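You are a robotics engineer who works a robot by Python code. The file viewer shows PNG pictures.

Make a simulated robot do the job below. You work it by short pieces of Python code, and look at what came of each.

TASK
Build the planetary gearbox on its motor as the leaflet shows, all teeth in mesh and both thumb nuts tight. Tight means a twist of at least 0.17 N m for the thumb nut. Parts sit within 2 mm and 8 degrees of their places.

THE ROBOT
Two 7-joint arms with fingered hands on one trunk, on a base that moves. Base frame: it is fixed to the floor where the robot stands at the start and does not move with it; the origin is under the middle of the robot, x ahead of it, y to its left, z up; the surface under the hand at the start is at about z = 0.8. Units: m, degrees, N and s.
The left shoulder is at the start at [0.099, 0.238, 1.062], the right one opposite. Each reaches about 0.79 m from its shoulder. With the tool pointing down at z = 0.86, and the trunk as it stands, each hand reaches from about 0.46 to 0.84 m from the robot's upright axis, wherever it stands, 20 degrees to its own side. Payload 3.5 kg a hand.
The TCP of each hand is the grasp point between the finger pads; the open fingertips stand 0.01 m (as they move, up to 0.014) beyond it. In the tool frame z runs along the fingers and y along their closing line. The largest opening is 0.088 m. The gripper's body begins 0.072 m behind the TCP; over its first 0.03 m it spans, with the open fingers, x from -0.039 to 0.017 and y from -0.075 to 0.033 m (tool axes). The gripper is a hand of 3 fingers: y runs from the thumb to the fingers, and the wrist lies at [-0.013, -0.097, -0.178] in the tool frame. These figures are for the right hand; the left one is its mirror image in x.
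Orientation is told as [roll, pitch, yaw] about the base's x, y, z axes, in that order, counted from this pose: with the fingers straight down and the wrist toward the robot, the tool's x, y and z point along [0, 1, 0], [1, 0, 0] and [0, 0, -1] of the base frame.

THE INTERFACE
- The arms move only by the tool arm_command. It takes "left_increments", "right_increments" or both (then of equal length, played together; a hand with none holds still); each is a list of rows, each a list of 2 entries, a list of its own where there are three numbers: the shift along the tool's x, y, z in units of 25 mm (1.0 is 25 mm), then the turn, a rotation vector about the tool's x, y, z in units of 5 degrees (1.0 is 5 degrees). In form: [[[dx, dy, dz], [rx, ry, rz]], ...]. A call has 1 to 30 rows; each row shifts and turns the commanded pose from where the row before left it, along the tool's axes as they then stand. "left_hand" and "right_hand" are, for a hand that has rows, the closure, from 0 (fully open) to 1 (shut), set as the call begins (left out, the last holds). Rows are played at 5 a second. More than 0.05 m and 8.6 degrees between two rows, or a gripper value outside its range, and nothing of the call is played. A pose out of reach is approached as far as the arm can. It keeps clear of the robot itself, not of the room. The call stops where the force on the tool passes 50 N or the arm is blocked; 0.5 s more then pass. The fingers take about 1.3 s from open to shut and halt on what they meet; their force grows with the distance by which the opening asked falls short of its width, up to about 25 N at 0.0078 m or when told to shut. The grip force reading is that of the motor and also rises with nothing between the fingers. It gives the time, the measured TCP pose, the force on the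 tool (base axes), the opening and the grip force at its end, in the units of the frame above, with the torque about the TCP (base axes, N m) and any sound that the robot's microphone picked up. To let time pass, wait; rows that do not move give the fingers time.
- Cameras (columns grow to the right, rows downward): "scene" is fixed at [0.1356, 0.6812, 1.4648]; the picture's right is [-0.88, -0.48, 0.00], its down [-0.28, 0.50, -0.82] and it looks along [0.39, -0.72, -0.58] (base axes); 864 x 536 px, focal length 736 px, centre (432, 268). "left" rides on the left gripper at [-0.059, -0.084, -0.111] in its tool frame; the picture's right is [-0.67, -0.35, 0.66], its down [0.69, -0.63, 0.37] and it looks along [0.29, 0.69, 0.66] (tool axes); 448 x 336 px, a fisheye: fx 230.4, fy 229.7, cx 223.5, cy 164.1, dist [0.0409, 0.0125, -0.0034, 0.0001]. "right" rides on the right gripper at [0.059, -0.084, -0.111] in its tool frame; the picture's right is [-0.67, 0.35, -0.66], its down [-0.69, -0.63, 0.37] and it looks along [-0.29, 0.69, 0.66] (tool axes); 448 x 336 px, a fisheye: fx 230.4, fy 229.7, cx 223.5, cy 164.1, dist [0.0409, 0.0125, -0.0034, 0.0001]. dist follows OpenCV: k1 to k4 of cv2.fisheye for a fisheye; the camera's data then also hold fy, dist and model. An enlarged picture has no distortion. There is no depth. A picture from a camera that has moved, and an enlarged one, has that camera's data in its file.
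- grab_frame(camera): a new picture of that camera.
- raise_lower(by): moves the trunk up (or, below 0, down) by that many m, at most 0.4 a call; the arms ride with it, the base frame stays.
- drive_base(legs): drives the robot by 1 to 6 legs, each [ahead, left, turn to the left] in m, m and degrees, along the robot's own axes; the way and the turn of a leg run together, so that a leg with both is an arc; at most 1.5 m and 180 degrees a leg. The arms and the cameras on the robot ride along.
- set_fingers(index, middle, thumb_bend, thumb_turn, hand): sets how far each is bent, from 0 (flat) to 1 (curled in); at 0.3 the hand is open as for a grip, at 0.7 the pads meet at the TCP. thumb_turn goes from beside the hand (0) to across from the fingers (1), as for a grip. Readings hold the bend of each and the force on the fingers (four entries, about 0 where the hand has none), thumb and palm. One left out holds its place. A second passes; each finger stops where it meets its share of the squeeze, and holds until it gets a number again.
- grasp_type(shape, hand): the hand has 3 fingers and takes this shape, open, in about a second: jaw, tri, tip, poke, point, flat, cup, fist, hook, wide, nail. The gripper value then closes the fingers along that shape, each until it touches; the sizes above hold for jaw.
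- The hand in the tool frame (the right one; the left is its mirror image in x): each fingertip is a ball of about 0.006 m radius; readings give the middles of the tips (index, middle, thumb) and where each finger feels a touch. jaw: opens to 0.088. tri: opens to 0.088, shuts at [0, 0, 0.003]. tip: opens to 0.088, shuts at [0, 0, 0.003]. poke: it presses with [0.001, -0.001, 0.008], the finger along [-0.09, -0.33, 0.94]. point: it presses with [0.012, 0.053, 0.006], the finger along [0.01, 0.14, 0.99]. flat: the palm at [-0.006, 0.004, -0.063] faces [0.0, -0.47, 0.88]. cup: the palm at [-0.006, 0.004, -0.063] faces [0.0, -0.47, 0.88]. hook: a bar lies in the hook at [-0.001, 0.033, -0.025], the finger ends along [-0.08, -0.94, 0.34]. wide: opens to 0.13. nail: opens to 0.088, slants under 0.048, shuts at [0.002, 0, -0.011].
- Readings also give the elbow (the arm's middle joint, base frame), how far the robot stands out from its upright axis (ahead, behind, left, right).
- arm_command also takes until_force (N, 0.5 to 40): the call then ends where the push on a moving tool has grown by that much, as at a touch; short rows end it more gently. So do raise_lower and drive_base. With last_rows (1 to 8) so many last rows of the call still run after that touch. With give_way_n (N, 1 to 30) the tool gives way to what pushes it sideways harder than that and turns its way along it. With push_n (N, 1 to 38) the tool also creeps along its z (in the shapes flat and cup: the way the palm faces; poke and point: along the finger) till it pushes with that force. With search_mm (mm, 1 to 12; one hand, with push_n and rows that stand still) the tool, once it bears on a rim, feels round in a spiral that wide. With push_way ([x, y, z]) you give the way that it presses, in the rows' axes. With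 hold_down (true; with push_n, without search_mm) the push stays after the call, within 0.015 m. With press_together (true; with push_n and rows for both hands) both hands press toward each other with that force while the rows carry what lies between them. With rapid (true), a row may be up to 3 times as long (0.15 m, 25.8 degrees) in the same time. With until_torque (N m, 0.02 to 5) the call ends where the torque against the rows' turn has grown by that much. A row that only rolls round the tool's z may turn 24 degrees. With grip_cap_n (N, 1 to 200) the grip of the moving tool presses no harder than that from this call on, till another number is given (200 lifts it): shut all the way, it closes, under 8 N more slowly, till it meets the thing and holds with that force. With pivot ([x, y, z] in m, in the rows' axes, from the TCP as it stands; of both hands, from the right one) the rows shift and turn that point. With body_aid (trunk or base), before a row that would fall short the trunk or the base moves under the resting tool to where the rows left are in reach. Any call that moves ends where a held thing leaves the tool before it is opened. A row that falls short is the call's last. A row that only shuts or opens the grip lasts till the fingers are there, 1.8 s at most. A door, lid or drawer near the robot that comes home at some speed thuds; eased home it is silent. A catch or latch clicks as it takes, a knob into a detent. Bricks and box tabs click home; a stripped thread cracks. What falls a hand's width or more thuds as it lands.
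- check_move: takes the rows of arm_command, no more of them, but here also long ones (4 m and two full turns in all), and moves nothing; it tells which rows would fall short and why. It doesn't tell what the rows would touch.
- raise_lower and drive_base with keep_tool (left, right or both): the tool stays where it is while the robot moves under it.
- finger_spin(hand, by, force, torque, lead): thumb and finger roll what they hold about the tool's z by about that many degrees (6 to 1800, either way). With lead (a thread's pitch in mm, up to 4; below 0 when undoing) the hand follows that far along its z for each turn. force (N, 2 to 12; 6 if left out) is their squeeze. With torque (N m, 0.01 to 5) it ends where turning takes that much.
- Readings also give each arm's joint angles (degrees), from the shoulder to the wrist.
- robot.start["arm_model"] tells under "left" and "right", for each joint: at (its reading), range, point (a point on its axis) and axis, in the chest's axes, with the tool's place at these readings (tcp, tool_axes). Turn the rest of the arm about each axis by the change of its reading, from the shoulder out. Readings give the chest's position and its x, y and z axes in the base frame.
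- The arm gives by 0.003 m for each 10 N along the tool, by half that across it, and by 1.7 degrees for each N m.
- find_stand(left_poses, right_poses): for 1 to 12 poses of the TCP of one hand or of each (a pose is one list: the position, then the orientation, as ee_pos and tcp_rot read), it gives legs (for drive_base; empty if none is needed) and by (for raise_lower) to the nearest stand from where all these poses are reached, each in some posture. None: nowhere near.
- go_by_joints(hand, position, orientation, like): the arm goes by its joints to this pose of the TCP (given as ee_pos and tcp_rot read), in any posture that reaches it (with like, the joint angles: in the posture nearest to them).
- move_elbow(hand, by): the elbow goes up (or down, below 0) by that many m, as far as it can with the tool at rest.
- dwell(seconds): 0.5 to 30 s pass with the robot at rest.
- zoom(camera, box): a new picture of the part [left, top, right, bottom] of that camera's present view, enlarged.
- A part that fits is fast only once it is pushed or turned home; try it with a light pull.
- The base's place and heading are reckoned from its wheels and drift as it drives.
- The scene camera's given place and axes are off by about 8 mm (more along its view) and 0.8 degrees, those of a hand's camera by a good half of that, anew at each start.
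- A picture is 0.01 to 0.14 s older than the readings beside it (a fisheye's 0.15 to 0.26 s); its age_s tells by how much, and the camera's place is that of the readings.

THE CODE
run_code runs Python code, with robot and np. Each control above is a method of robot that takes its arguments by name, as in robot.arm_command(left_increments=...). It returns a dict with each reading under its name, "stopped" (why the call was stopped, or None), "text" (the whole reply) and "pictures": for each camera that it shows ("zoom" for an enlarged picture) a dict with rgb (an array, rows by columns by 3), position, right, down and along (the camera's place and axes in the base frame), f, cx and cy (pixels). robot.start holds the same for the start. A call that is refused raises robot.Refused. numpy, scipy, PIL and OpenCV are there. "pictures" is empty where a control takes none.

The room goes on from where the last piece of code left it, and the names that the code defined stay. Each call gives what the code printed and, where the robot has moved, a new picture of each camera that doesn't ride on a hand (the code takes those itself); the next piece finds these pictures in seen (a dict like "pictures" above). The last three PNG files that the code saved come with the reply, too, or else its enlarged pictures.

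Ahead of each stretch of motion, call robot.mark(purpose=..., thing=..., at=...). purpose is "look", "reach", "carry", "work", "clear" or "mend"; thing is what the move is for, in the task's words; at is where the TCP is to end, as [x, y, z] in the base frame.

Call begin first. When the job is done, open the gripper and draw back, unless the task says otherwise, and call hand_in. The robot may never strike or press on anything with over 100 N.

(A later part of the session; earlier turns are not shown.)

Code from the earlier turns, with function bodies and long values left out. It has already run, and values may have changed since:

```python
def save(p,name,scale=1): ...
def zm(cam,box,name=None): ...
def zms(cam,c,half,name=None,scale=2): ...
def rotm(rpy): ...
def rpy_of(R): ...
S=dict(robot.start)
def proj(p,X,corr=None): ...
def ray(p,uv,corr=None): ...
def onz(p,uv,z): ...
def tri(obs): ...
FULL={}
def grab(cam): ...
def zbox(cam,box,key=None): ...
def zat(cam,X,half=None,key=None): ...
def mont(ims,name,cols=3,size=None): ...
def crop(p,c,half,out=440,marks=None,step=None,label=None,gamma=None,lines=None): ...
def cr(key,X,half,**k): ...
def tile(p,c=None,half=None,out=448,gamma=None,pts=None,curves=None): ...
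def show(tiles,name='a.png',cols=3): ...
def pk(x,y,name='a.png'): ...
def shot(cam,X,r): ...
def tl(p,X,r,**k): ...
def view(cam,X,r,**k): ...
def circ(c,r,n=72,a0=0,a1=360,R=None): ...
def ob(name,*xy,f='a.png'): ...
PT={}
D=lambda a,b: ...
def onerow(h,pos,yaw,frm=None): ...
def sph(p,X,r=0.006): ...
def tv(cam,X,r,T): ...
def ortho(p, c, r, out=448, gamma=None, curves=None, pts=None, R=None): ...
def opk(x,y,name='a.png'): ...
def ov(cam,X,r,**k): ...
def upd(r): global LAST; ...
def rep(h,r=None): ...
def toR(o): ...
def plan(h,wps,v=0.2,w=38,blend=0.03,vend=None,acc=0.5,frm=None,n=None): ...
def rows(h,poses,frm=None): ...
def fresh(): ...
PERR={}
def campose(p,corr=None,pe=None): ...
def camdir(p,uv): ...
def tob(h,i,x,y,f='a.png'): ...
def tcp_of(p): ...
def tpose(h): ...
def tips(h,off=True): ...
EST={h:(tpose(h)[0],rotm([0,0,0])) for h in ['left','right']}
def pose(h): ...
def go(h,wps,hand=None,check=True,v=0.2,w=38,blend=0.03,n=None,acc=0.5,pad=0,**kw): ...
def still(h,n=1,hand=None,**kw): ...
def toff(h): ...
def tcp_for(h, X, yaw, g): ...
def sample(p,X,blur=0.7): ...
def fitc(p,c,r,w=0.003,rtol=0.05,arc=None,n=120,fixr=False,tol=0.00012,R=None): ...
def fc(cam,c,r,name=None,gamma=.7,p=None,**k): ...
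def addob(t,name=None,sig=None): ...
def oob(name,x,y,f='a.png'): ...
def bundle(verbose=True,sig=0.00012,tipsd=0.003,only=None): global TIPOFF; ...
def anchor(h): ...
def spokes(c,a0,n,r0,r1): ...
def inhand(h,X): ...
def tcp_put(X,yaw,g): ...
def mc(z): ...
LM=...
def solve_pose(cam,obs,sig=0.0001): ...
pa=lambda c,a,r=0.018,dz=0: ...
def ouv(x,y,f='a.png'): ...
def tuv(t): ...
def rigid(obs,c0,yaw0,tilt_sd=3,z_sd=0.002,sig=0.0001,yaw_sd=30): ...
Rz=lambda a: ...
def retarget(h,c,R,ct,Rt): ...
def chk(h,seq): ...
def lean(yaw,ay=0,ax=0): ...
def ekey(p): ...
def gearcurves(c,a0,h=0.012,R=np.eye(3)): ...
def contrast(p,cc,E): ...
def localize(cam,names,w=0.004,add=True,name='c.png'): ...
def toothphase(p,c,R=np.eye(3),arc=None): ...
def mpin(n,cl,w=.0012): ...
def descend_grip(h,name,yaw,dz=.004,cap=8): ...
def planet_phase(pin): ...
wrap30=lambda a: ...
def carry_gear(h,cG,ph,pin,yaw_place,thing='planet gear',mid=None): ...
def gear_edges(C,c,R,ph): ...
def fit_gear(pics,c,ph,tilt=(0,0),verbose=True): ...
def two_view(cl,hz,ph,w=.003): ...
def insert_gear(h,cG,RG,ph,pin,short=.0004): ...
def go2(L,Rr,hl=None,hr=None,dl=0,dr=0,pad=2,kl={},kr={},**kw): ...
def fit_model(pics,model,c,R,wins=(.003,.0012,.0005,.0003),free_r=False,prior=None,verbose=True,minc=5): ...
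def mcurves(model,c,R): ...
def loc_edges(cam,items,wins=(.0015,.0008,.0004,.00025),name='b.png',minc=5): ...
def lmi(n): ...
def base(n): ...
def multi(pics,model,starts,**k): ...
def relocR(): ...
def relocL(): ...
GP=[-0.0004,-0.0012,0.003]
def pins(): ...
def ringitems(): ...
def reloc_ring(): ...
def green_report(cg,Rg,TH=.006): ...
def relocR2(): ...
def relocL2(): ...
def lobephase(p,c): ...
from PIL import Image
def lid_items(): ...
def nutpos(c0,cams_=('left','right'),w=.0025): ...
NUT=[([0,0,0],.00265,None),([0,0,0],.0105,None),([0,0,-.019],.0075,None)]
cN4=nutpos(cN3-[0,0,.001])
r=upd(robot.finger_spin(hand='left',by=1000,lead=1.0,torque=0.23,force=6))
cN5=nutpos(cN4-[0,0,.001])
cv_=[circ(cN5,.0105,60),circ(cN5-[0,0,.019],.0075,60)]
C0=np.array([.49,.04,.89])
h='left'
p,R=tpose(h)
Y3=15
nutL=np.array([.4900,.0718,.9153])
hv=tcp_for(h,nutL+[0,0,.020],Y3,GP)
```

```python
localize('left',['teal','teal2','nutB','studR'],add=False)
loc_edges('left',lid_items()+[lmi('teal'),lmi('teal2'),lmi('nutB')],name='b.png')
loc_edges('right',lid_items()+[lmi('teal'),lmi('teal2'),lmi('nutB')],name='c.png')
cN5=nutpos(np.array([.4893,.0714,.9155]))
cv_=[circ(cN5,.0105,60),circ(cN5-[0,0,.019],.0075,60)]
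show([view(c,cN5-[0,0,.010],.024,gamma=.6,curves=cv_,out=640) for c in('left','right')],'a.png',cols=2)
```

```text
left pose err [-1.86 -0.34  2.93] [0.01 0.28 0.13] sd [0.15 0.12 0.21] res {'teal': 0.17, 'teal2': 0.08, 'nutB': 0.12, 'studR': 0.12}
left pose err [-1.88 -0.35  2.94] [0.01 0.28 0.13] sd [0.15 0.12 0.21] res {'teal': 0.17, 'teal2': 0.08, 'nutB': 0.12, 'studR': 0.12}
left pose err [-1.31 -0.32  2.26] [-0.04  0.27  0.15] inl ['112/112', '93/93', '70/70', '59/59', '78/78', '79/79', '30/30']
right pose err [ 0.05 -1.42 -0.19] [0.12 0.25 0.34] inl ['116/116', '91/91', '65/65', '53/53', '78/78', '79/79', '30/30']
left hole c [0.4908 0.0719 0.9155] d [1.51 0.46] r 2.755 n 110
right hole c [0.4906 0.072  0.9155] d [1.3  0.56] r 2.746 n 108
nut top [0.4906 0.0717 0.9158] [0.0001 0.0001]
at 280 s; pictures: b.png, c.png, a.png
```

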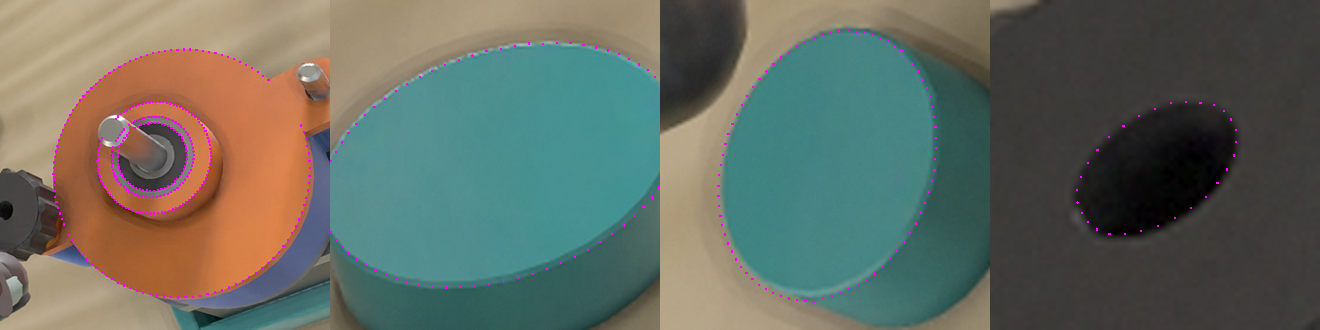

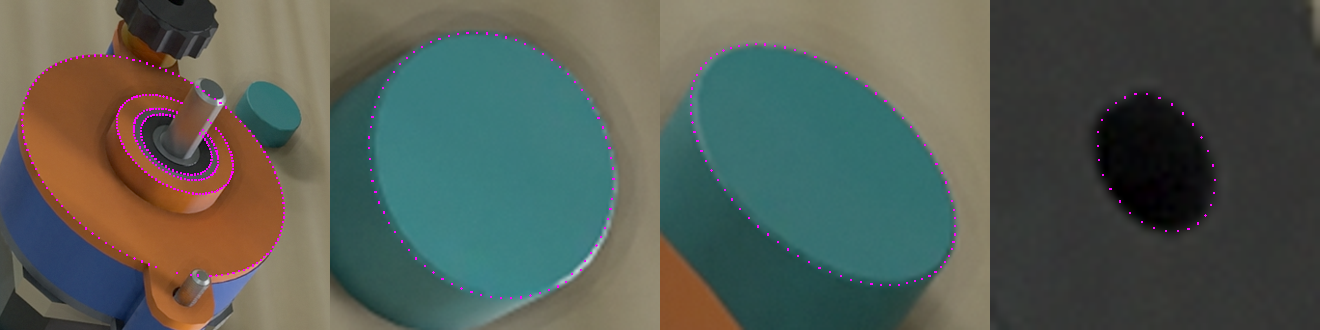

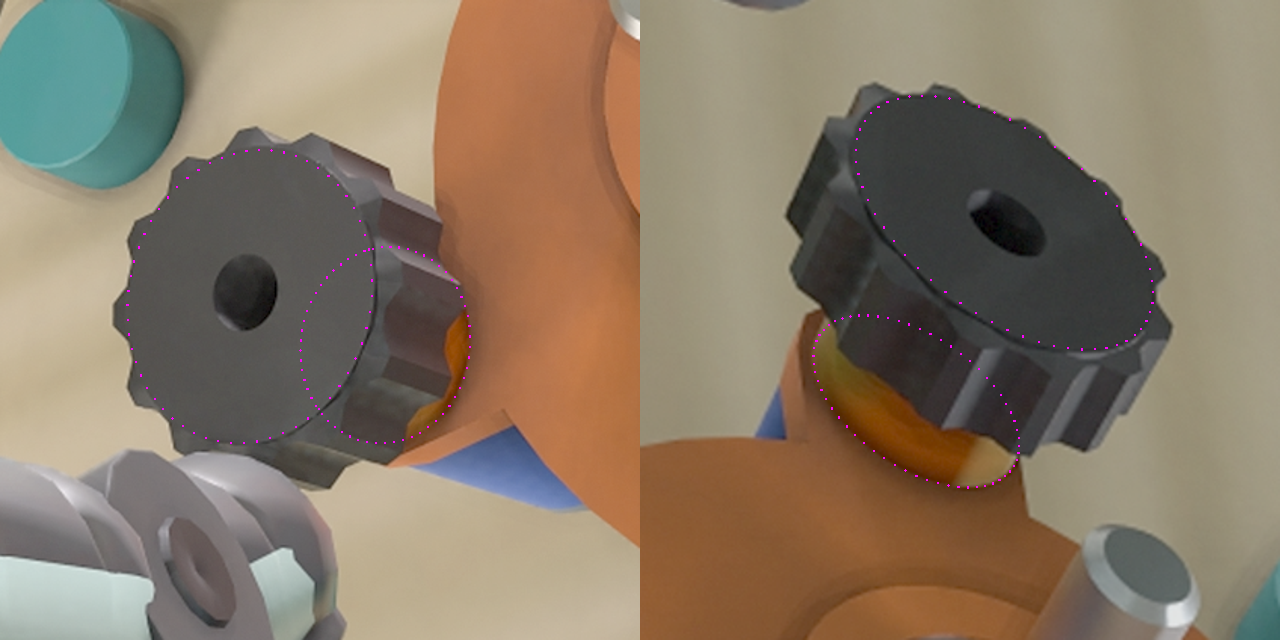

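```python
ph=[lobephase(shot(c,cN5,.016),cN5) for c in('left','right')];print(ph)
anchor(h);GJ=np.array([.001,.0003,.003])
tg=tcp_for(h,cN5-[0,0,.0055],Y3,GJ);p0=EST[h][0];print(p0,tg)
robot.mark(purpose='reach',thing='thumb nut',at=[float(x) for x in tg])
upd(robot.grasp_type(shape='jaw',hand='left'));rep(h)
go(h,[(np.r_[tg[:2],(p0[2]*2+tg[2])/3],Y3),(tg,Y3)],v=.04,blend=.004,hand=0.58,pad=2)
fresh()
loc_edges('left',lid_items()+[lmi('teal'),lmi('nutB')],name='b.png')
T=tips('left');print(T-cN5)
show([tv('left',cN5,.03,T),tv('right',cN5,.035,T)],'a.png',cols=2)
```

```text
[(13.87811664672948, 14.583888104854216), (14.387768888567486, 9.964226905555893)]
[0.4899 0.0743 0.9423] [0.4903 0.0722 0.9159]
t=280.6 stop=None pos=[0.4925, 0.0752, 0.9417] rot=[0.1, 0.1, 14.8] F=[0.2, -0.1, -0.8] M=[0.03, 0.01, 0.0] w=0.0792 grip=0.1 ff=[0.0, 0.1, 0.0, 0.0, 0.0, 0.0]
   tips=[[-0.0052, 0.0499, 0.0016], [0.0098, 0.0456, 0.0042], [0.0003, -0.0499, 0.0021]] q=[114.5, 53.1, -83.6, 122.5, 104.9, -111.4, 146.0]
6 rows t=282.4 stop=None pos=[0.4915, 0.0736, 0.9144] rot=[0.1, 0.1, 14.8] F=[0.5, 0.0, -0.3] M=[0.04, 0.04, 0.0] w=0.0378 grip=0.1 ff=[0.0, 0.1, 0.0, 0.0, 0.0, 0.0]
   tips=[[-0.0045, 0.0234, 0.0034], [0.0085, 0.0256, 0.0035], [0.0001, -0.0255, 0.0014]] q=[111.7, 51.5, -85.2, 122.7, 100.6, -110.3, 147.5]
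left pose err [-2.05 -0.45 -0.16] [-0.1   0.15  0.06] inl ['112/112', '95/95', '66/66', '53/53', '75/78', '29/30']
[[ 0.0243  0.0013 -0.0072]
 [ 0.0231  0.0144 -0.0072]
 [-0.0241 -0.0068 -0.005 ]]
at 282 s; pictures: scene, b.png, a.png
```

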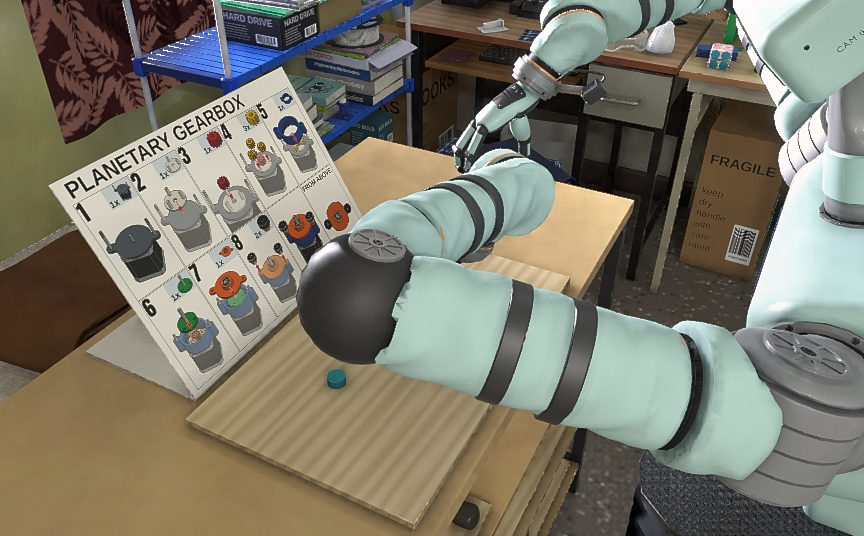

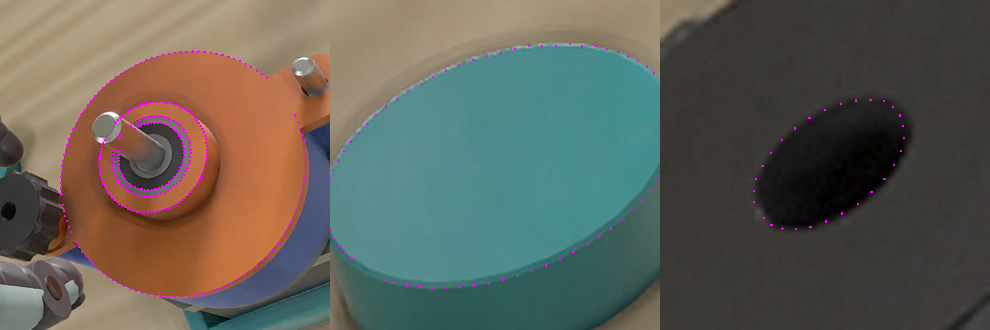

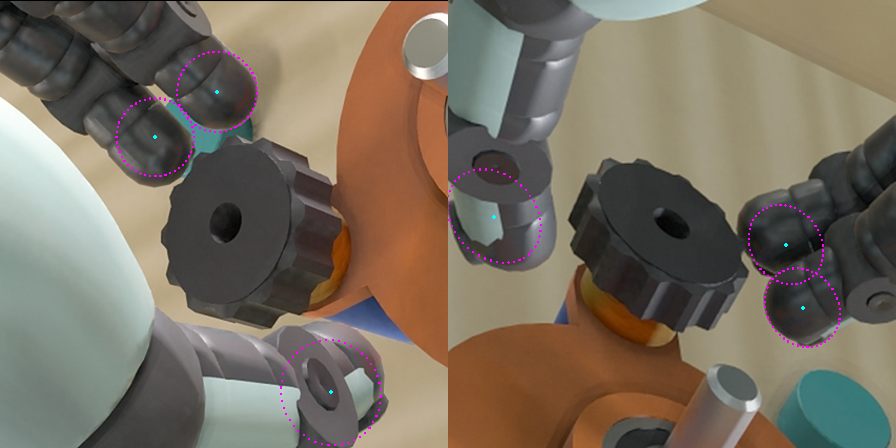

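```python
anchor(h);p,R=EST[h]
go(h,[(p+[0,0,.0014],R)],v=.01,hand=1.0,grip_cap_n=18,pad=5)
print(LAST['text'][:900])
fresh()
loc_edges('left',lid_items()+[lmi('teal'),lmi('nutB')],name='b.png')
cN6=nutpos(cN5)
ph=[lobephase(shot(c,cN6,.016),cN6) for c in('left','right')];print(ph)
T=tips('left');print(T-cN6)
show([tv('left',cN5,.03,T),tv('right',cN5,.035,T)],'a.png',cols=2)
```

```text
6 rows t=284.1 stop=None pos=[0.4922, 0.0735, 0.9161] rot=[0.1, 0.1, 14.8] F=[-0.7, -0.4, -0.6] M=[-0.01, -0.01, 0.01] w=0.0194 grip=13.3 ff=[7.5, 2.8, 0.1, 0.0, 11.0, 0.0]
   tips=[[-0.0047, 0.0149, 0.003], [0.0093, 0.0147, 0.0032], [0.0, -0.0161, 0.0022]] q=[111.9, 51.5, -85.2, 122.8, 100.8, -110.4, 147.6]
time_s: 284.1
left_ee_pos: [0.4922, 0.0735, 0.9161]
left_tcp_rot: [0.1, 0.1, 14.8]
left_ft_force: [-0.7, -0.4, -0.6]
left_mean force: [0.09, -0.06, -0.03]
left_moment: [-0.01, -0.01, 0.01]
left_width: 0.0194
left_finger_force: 13.3
left_shape: jaw
left_bend: [0.62, 0.63, 0.61, 1.0]
left_finger forces: [7.5, 2.8, 0.1, 0.0, 11.0, 0.0]
left_fingertips: [[-0.0047, 0.0149, 0.003], [0.0093, 0.0147, 0.0032], [0.0, -0.0161, 0.0022]]
left_touch: [[-0.0034, 0.0122, 0.003], [0.0078, 0.0114, 0.0029], [-0.0005, -0.0118, 0.0023]]
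left_joint angles: [111.9, 51.5, -85.2, 122.8, 100.8, -110.4, 147.6]
left_elbow: [0.3758, 0.3401, 1.1569]
right_ee_pos: [0.4983, -0.1381, 0.9995]
right_tcp_rot: [-0.1, 0.0, 44.9]
right_ft_force: [-0.5, 0.3, 0.2]
right_mean force: [-0.02, -0.03, -0.2]
right_moment: [-0.01, 0.0, -0.03]
right_width: 0.0625
right_finger_force: 0.1
right_shape: jaw
right_bend: [0.42, 0.42, 0.42, 0
left pose err [-0.85  0.43  0.06] [0.15 0.29 0.03] inl ['56/56', '62/63', '39/40', '42/42', '44/51', '30/30']
left hole c [0.4923 0.0705 0.9158] d [ 1.75 -1.14] r 2.724 n 110
right hole c [0.4907 0.0717 0.9158] d [0.08 0.  ] r 2.741 n 108
nut top [0.4894 0.0675 0.9198] [0.0006 0.0006]
[(6.379145932092066, 6.213432194082377), (22.697148548000115, 4.189706047851197)]
[[ 0.0189  0.0025 -0.0098]
 [ 0.0151  0.016  -0.0099]
 [-0.0123 -0.0009 -0.0088]]
at 284 s; pictures: scene, b.png, a.png
```

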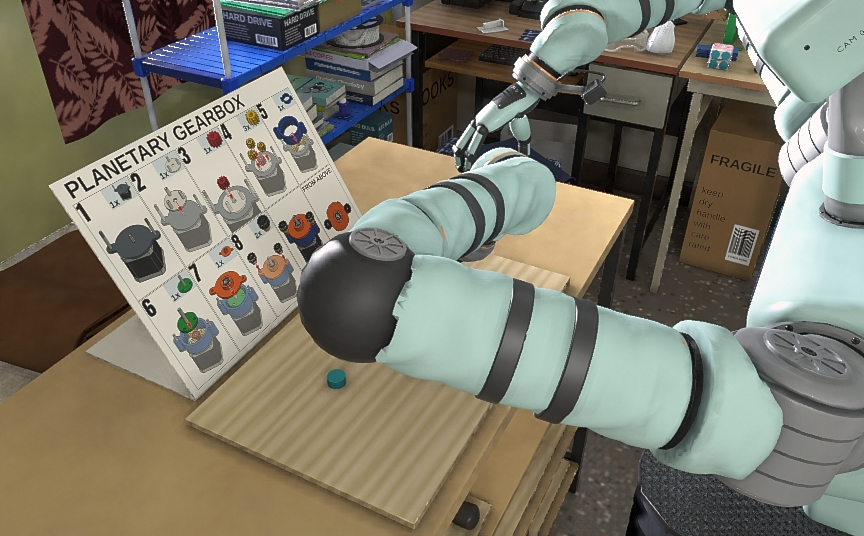

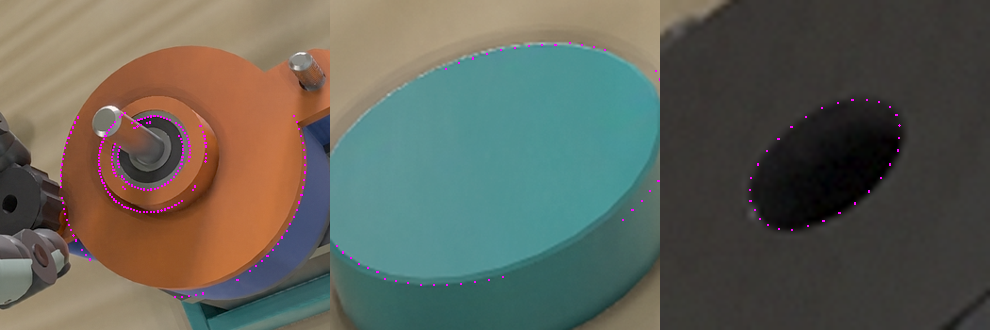

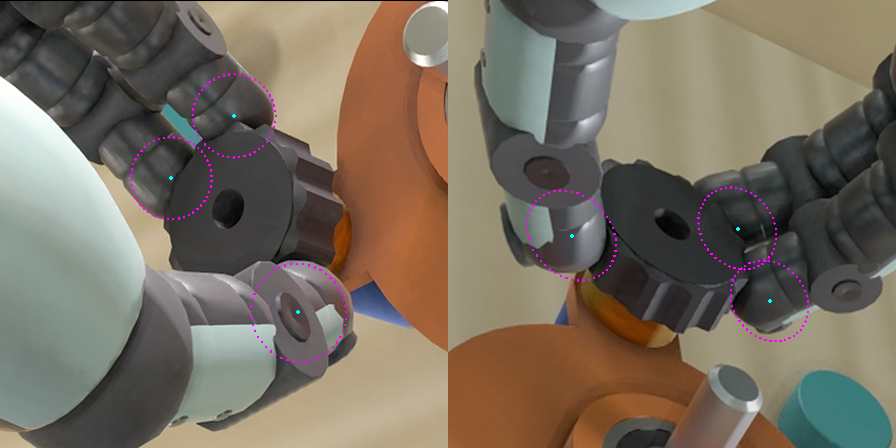

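```python
def locL(items=None):
    PERR.pop(ekey(FULL['left']),None)
    localize('left',['teal','teal2','nutB'],add=False)
    loc_edges('left',lid_items()+[lmi('teal'),lmi('nutB')],name='b.png')
locL()
cN6=nutpos(cN5)
ph=[lobephase(shot(c,cN6,.016),cN6) for c in('left','right')];print(ph)
T=tips('left');print(T-cN6)
anchor(h);print(inhand(h,cN6))
```

```text
left pose err [-3.99  0.95  1.2 ] [ 0.   -0.02  0.03] sd [0.4  0.35 0.6 ] res {'teal': 0.05, 'nutB': 0.05}
left pose err [-5.05  1.11  2.06] [-0.08  0.01  0.13] sd [0.21 0.4  0.24] res {'teal': 0.12, 'teal2': 0.09, 'nutB': 0.19}
left pose err [-3.09  0.74  0.83] [-0.02  0.09  0.06] inl ['113/113', '95/95', '67/67', '53/53', '75/78', '30/30']
left hole c [0.4905 0.0714 0.9158] d [-0.07 -0.29] r 2.735 n 110
right hole c [0.4906 0.0717 0.9158] d [ 0.07 -0.  ] r 2.74 n 108
nut top [0.4904 0.0712 0.9162] [0.0001 0.0001]
[(7.873879920026593, 3.4604156504803907), (14.997081858972164, 2.1153711711665943)]
[[ 0.0157 -0.0009 -0.0053]
 [ 0.0119  0.0126 -0.0055]
 [-0.0154 -0.0043 -0.0045]]
[-0.0014 -0.0003  0.0003]
at 284 s; pictures: c.png, b.png
```

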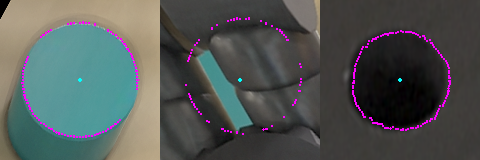

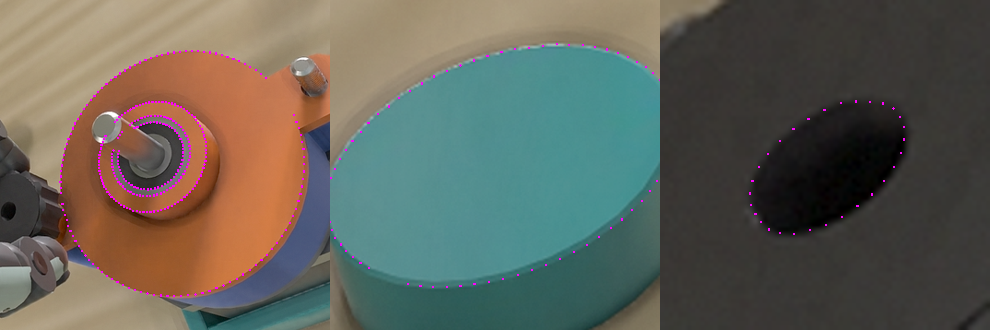

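```python
def twist(h,deg,step=2.5,tq=0.21,piv=(-.0014,-.0003,0.),**kw):
    n=int(round(abs(deg)/step));rr=[[[0,0,0],[0,0,float(np.sign(deg)*step/5)]]]*n
    a={h+'_increments':rr}
    if tq: a['until_torque']=tq
    r=upd(robot.arm_command(**a,pivot=[float(x) for x in piv],**kw));rep(h)
    EST[h]=(np.array(S[h+'_ee_pos']),rotm(S[h+'_tcp_rot']))
    print([l for l in r['text'].split('\n') if l.startswith(h+'_touch') or 'sound' in l or 'mean' in l and l.startswith(h)])
    return r
robot.mark(purpose='work',thing='thumb nut',at=[float(x) for x in EST[h][0]])
r=twist(h,35)
fresh()
locL()
cN7=nutpos(cN5)
T=tips('left');print(T-cN7)
show([tv('left',cN5,.03,T),tv('right',cN5,.035,T)],'a.png',cols=2)
```

```text
t=288.8 stop=stopped in row 14 (left hand): the torque grew by the amount asked; the commanded pose is now the measured one pos=[0.4908, 0.0719, 0.9157] rot=[0.1, 0.2, -19.2] F=[-0.8, -1.4, -0.6] M=[0.01, -0.04, 0.24] w=0.0143 grip=18.1 ff=[8.6, 8.8, 0.0, 0.1, 20.1, 0.0]
   tips=[[-0.0042, 0.0119, 0.0035], [0.0099, 0.012, 0.0036], [-0.0007, -0.0143, 0.0014]] q=[98.3, 60.6, -72.5, 126.4, 86.6, -88.6, 100.0]
['left_touch: [[-0.0041, 0.0114, 0.0042], [0.0094, 0.01, 0.0026], [-0.0003, -0.0122, 0.0016]]']
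left pose err [-0.41 -1.03  1.77] [-0.08  0.02  0.07] sd [0.42 0.45 0.6 ] res {'teal': 0.06, 'nutB': 0.05}
left pose err [-0.44 -1.02  1.79] [-0.08  0.02  0.07] sd [0.42 0.45 0.61] res {'teal': 0.06, 'nutB': 0.05}
left pose err [ 0.26 -1.14  1.31] [-0.06  0.03  0.02] inl ['105/105', '90/90', '65/65', '54/54', '78/78', '30/30']
left hole c [0.4906 0.0715 0.9158] d [-0.   -0.19] r 2.742 n 99
right hole c [0.4919 0.0724 0.9158] d [1.36 0.72] r 2.723 n 109
nut top [0.4913 0.0718 0.9158] [0.0006 0.0006]
[[ 0.0084 -0.0097 -0.0054]
 [ 0.0132  0.0035 -0.0055]
 [-0.0151  0.0022 -0.0032]]
at 289 s; pictures: scene, c.png, b.png, a.png
```

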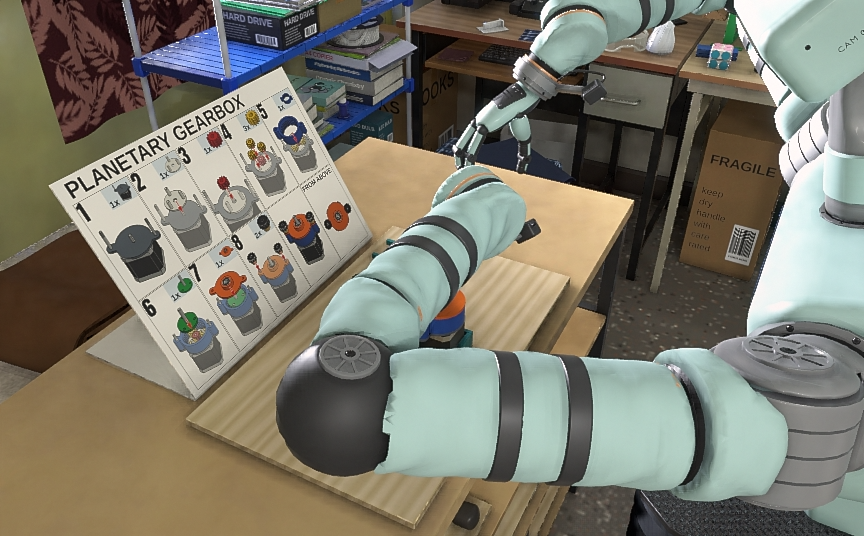

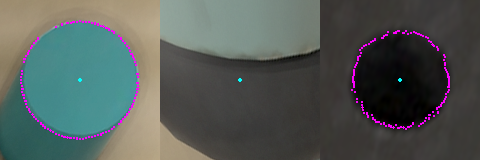

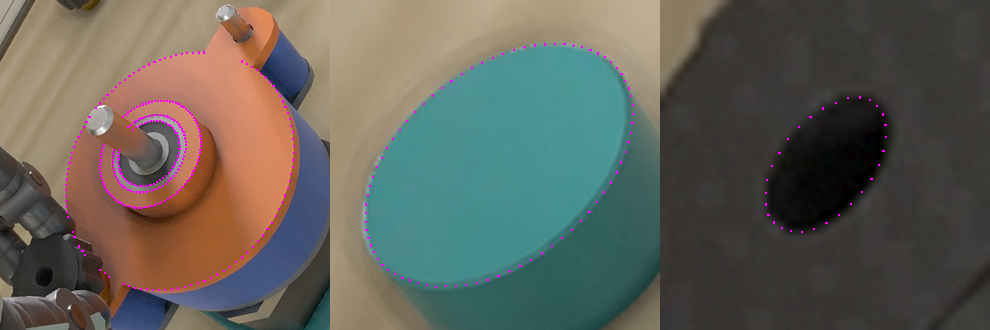

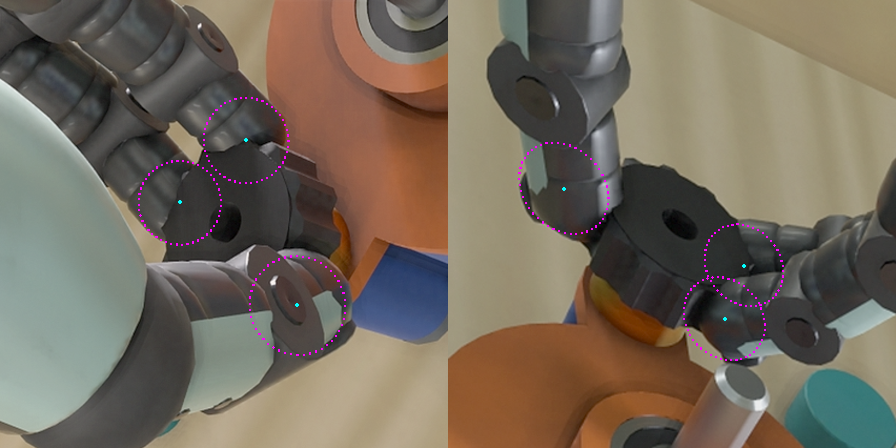

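```python
anchor(h);p,R=EST[h]
robot.mark(purpose='clear',thing='thumb nut',at=[float(x) for x in p+[0,0,.028]])
still(h,1,hand=0.55)
go(h,[(p+[0,0,.028],R)],v=.08,pad=2)
fresh()
locL()
loc_edges('right',lid_items()+[lmi('teal'),lmi('teal2'),lmi('nutB')],name='c.png')
cN8=nutpos(cN5)
ph=[lobephase(shot(c,cN8,.016),cN8) for c in('left','right')];print(ph)
pics=[shot(c,cN8-[0,0,.01],.024) for c in('left','right')]
c_,R_,inl,_=fit_model(pics,NUT,cN8,np.eye(3),wins=(.0008,.0005,.0003),minc=3)
show([tl(p_,cN8-[0,0,.012],.02,gamma=.6,curves=[i_],out=640) for p_,i_ in zip(pics,inl)],'a.png',cols=2)
```

```text
t=290.3 stop=None pos=[0.4911, 0.0716, 0.9166] rot=[0.1, 0.2, -19.5] F=[-0.4, -0.9, -0.3] M=[0.0, -0.02, 0.03] w=0.0402 grip=0.1 ff=[0.0, 0.0, 0.0, 0.0, 0.0, 0.1]
   tips=[[-0.0051, 0.025, 0.0028], [0.0087, 0.0269, 0.0034], [-0.0001, -0.0262, 0.0021]] q=[98.2, 60.8, -72.4, 126.4, 86.6, -88.3, 99.5]
5 rows t=291.4 stop=None pos=[0.49, 0.0725, 0.9442] rot=[0.1, 0.2, -19.5] F=[-0.8, 0.0, 1.1] M=[-0.03, -0.03, 0.0] w=0.0398 grip=0.0 ff=[0.1, 0.1, 0.1, 0.0, 0.0, 0.0]
   tips=[[-0.0051, 0.025, 0.0028], [0.0087, 0.0269, 0.0034], [-0.0001, -0.0262, 0.0021]] q=[101.8, 61.9, -71.0, 125.9, 92.1, -89.6, 98.5]
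left pose err [-0.97 -0.54  1.07] [-0.09  0.07  0.17] sd [0.48 0.53 0.66] res {'teal': 0.1, 'nutB': 0.09}
left pose err [-0.96 -0.54  1.06] [-0.09  0.07  0.17] sd [0.48 0.53 0.65] res {'teal': 0.1, 'nutB': 0.09}
left pose err [-0.41 -0.57  0.5 ] [-0.13  0.08  0.14] inl ['108/108', '97/97', '64/64', '52/52', '78/78', '30/30']
right pose err [ 0.2  -1.88 -0.33] [0.17 0.29 0.37] inl ['113/113', '92/92', '65/65', '53/53', '77/78', '79/79', '30/30']
left hole c [0.4906 0.0716 0.9158] d [ 0.03 -0.07] r 2.734 n 113
right hole c [0.4906 0.0716 0.9158] d [ 0.03 -0.07] r 2.732 n 107
nut top [0.4906 0.0716 0.9158] [0. 0.]
[(2.747240103644327, 10.930943556468131), (1.7376962376160252, 9.907984334723492)]
fit c [0.4906 0.0715 0.9158] tilt [ 0.76 -0.48] yaw -0.0 inl [(0, 0, 38), (0, 1, 49), (0, 2, 25), (1, 0, 39), (1, 1, 58), (1, 2, 42)]
at 291 s; pictures: scene, b.png, c.png, a.png
```

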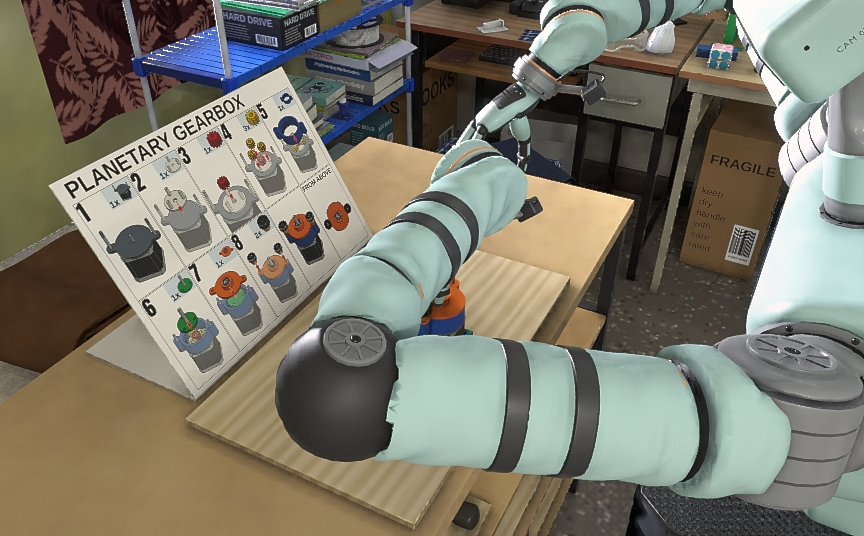

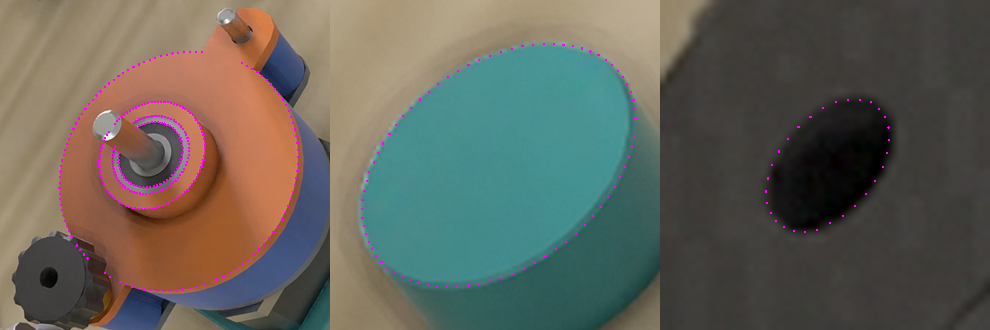

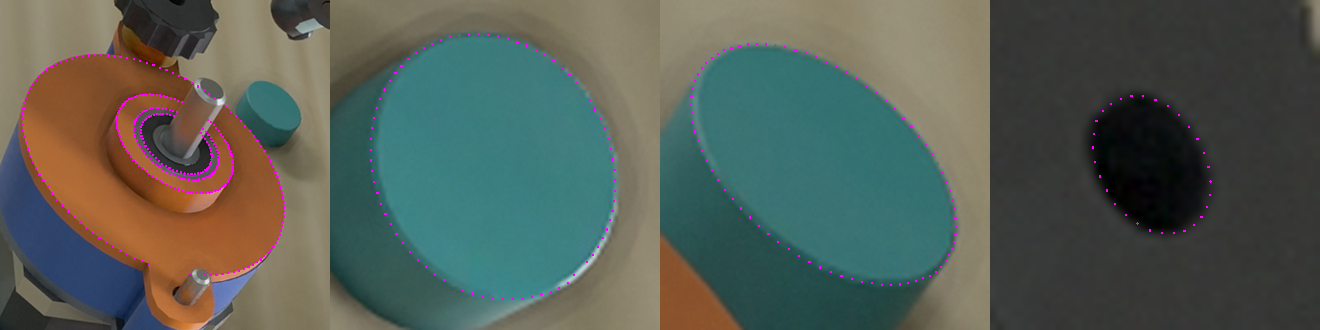

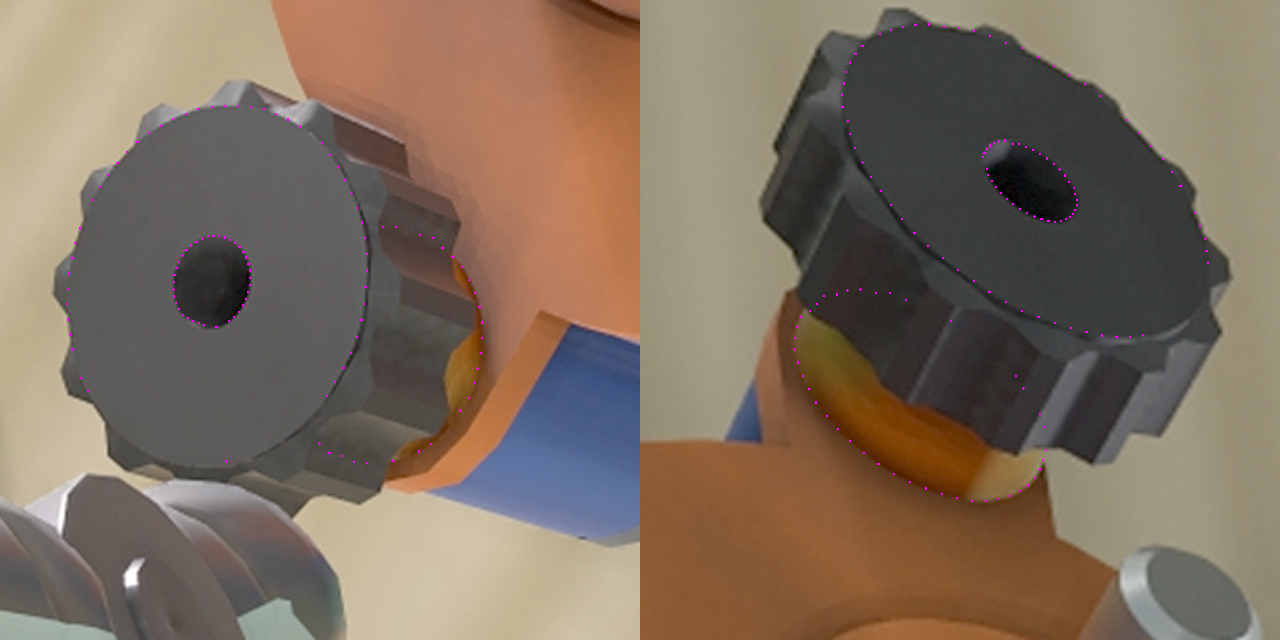

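```python
PT['nutL']=cN8.copy();LM['nutL']=.00265
def onplane(p,uv,z):
    C,d=ray(p,uv);return C+d*(z-C[2])/d[2]
X1,e=tri([(FULL['scene'],(193,395)),(FULL['right'],(196,61))]);print('leaflet corner',X1,e)
X2,e=tri([(FULL['scene'],(50,187)),(FULL['right'],(311,21))]);print('leaflet top corner',X2,e)
for uv in [(196,61),(213,150),(232,220)]: print(onplane(FULL['right'],uv,X1[2]))
a=fc('right',PT['nutB'],.00265,'hole',w=.002);b=fc('left',PT['nutB'],.00265,'hole',w=.002);c=fc('scene',PT['nutB'],.00265,'hole',w=.002)
print(tri([tuv(a),tuv(b)]),PT['nutB'])
print([lobephase(shot(c,PT['nutB'],.016),PT['nutB']) for c in('left','right')])
Image.fromarray(FULL['right']['rgb']).resize((896,672)).save('r.png')
print(robot.start['left_ee_pos'],robot.start['left_tcp_rot'],robot.start['right_ee_pos'],robot.start['right_tcp_rot'])
```

```text
leaflet corner [0.7117 0.2483 0.8071] [0.0030080369163660785, 0.0030080369163661106]
leaflet top corner [0.8609 0.2525 1.0603] [0.000392116591442566, 0.0003921165914427757]
[0.7074 0.2458 0.8071]
[0.6964 0.0056 0.8071]
[ 0.7027 -0.1333  0.8071]
right hole c [ 0.6565 -0.0351  0.8286] d [-0.14  0.06] r 2.645 n 117
left hole c [ 0.6566 -0.0353  0.8286] d [-0.03 -0.12] r 2.666 n 113
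scene hole c [ 0.6545 -0.0361  0.8286] d [-2.1 -0.9] r 2.631 n 73
(array([ 0.6563, -0.0352,  0.8289]), [2.0246841938373256e-05, 2.0246841938364037e-05]) [ 0.6566 -0.0352  0.8286]
[(6.297227364877759, 7.214257666026684), (8.045819052268074, 7.486594283967117)]
[0.3959, 0.3139, 1.0842] [0.0, 0.0, 0.0] [0.4512, -0.0945, 1.1513] [0.0, 0.1, 0.0]
at 291 s; pictures: r.png
```

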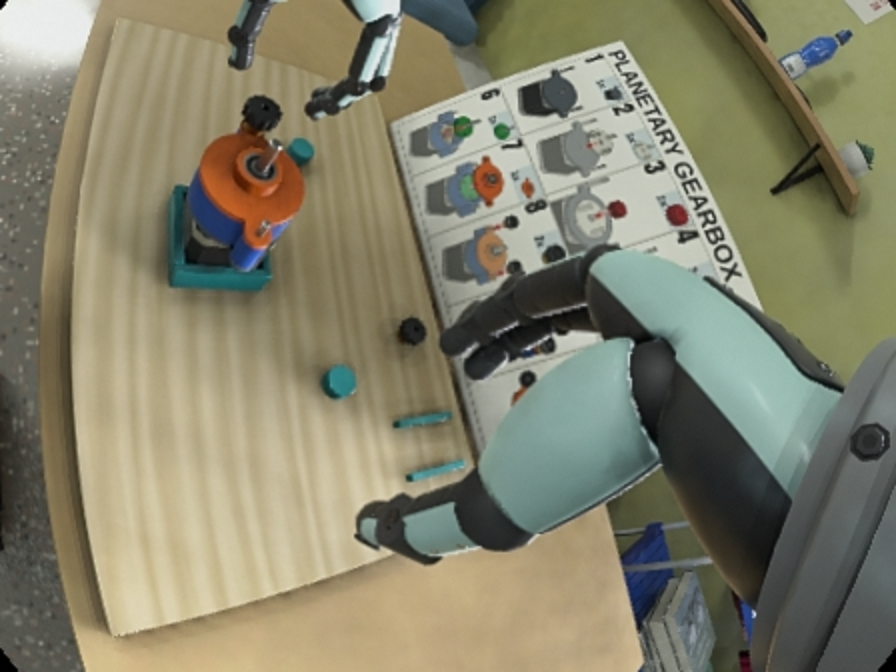

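```python
anchor('left');anchor('right');GPr=np.array(GP)*[-1,1,1];YR=22
tgR=tcp_for('right',PT['nutB']-[0,0,.005],YR,GPr);hvR=tgR+[0,0,.026]
pl=EST['left'][0];pr=EST['right'][0];print(pl,pr,tgR)
robot.mark(purpose='reach',thing='thumb nut',at=[float(x) for x in tgR])
upd(robot.grasp_type(shape='tip',hand='right'))
go2([(pl+[.02,.05,.025],-24),(np.array([.57,.25,.96]),-35)],[(hvR+[-.02,-.015,.05],YR),(hvR,YR)],hr=0.52,kl=dict(v=.16),kr=dict(v=.16))
fresh()
localize('right',['teal','nutB'],add=False)
Image.fromarray(FULL['right']['rgb']).resize((896,672)).save('r.png')
Image.fromarray(FULL['left']['rgb']).resize((896,672)).save('l.png')
print(tpose('right')[0]-hvR)
```

```text
[0.4905 0.0723 0.944 ] [ 0.5    -0.1398  1.0004] [ 0.6586 -0.0365  0.8292]
12 rows
t=295.7 stop=None pos=[0.5722, 0.2493, 0.9602] rot=[0.0, -0.2, -35.2] F=[0.5, 0.8, -1.0] M=[0.0, -0.02, -0.02] w=0.0398 grip=0.0 ff=[0.0, 0.0, 0.1, 0.0, 0.0, 0.0]
   tips=[[-0.0051, 0.025, 0.0028], [0.0087, 0.0269, 0.0034], [-0.0001, -0.0262, 0.0021]] q=[84.6, 83.2, -57.6, 105.1, 112.2, -68.4, 27.8]
t=295.7 stop=None pos=[0.6581, -0.0345, 0.8563] rot=[-0.3, 0.2, 21.7] F=[-0.4, -0.8, 0.5] M=[0.01, 0.01, -0.01] w=0.0419 grip=0.0 ff=[0.0, 0.0, 0.0, 0.0, 0.0, 0.0]
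   tips=[[-0.0001, 0.0269, 0.0025], [-0.0078, -0.0031, -0.0406], [-0.0004, -0.0276, 0.003]] q=[111.3, 40.8, -101.4, 79.9, -117.0, 49.1, -138.9]
right pose err [-0.53 -1.05 -0.18] [-0.  0.  0.] sd [0.72 0.23 0.99] res {'nutB': 0.01}
right pose err [-0.53 -1.05 -0.18] [-0.  0.  0.] sd [0.72 0.23 0.99] res {'nutB': 0.01}
[-0.0015 -0.0003 -0.0003]
at 296 s; pictures: scene, c.png, r.png, l.png
```

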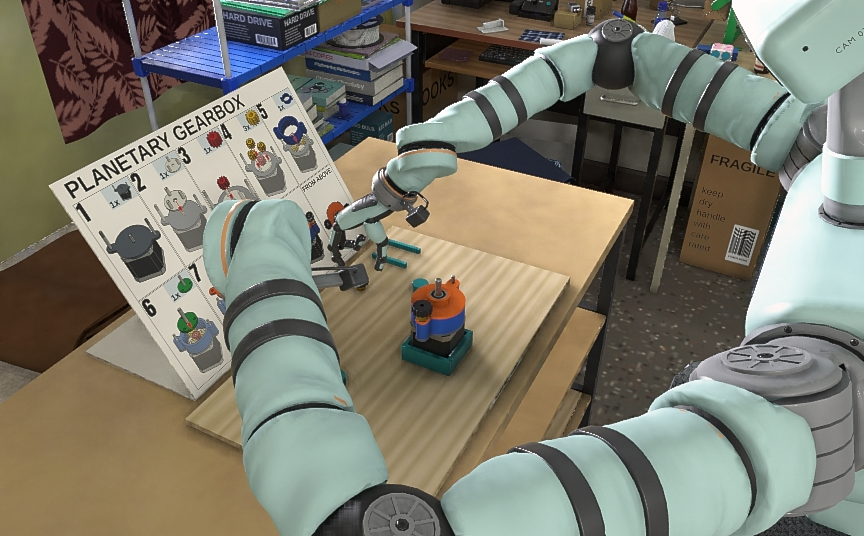

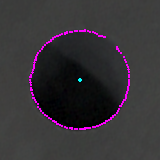

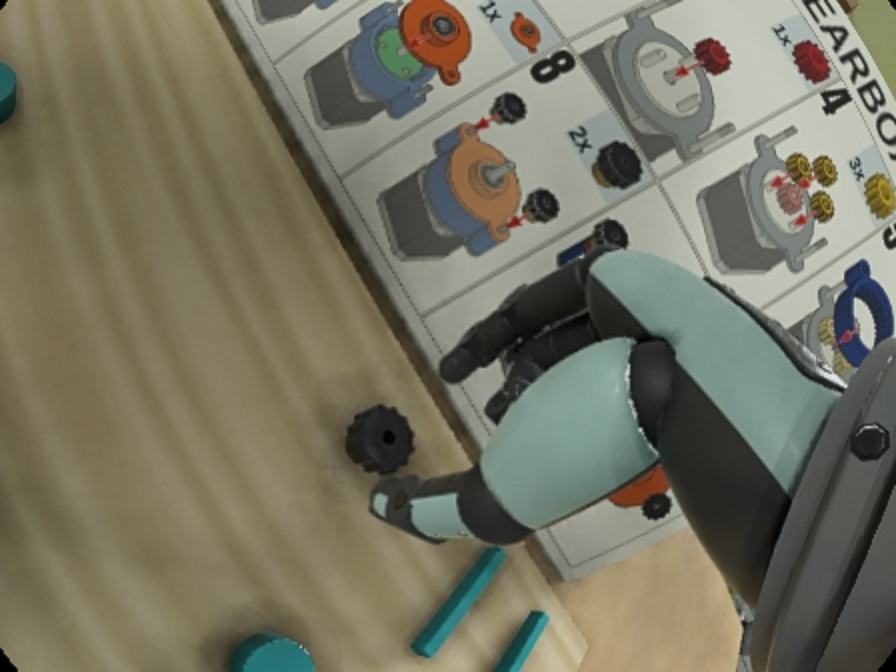

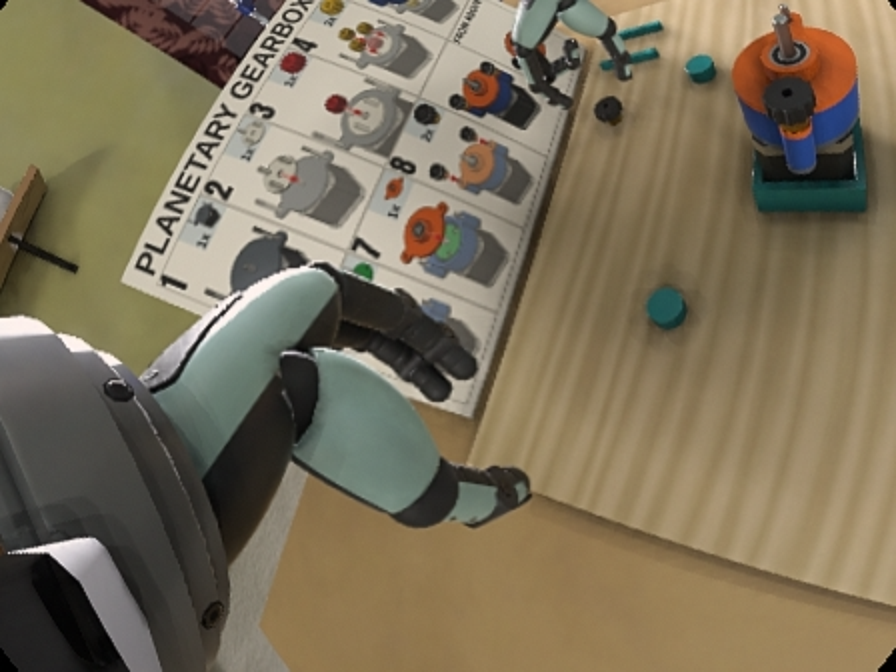

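```python
localize('left',['teal','teal2','nutB','nutL'],add=False)
loc_edges('left',lid_items()+[lmi('teal'),lmi('teal2'),lmi('nutB')],name='b.png')
loc_edges('right',[lmi('teal'),(PT['nutB'],.016,[(PT['nutB'],.00265,None),(PT['nutB'],.0105,None)])],name='c.png')
T=tips('right');print(T,(T[0]+T[2])/2-PT['nutB'])
a=fc('scene',PT['nutL'],.00265,'hole',w=.003);b=fc('scene',PT['teal'],LM['teal'],'teal',w=.003)
show([view('left',PT['nutL']-[0,0,.02],.025,gamma=.6),view('scene',PT['nutL']-[0,0,.02],.03,gamma=.6),tv('left',PT['nutB']+[0,0,.015],.045,T[[0,2]])],'a.png',cols=3)
```

```text
left pose err [-1.49  0.47  0.96] [-0.26  0.22  0.07] sd [0.18 0.18 0.28] res {'teal': 0.02, 'teal2': 0.1, 'nutB': 0.05, 'nutL': 0.07}
left pose err [-1.54  0.24  1.18] [-0.17  0.17  0.06] sd [0.23 0.18 0.31] res {'teal': 0.1, 'teal2': 0.18, 'nutB': 0.16, 'nutL': 0.13}
left pose err [-1.15  0.36  0.14] [-0.33  0.27  0.08] inl ['108/108', '90/90', '64/64', '53/53', '78/78', '79/79', '29/30']
right pose err [ 1.47 -1.07 -0.19] [ 0.01  4.61 -1.29] inl ['37/42', '30/30', '51/61']
[[ 0.6832 -0.0262  0.8478]
 [ 0.6613 -0.0435  0.8929]
 [ 0.6324 -0.0454  0.8515]] [ 0.0012 -0.0006  0.0211]
scene hole c [0.4914 0.0722 0.9158] d [0.77 0.61] r 2.712 n 103
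scene teal c [ 0.5802 -0.0759  0.8215] d [1.06 0.4 ] r 11.517 n 87
at 296 s; pictures: b.png, c.png, a.png
```

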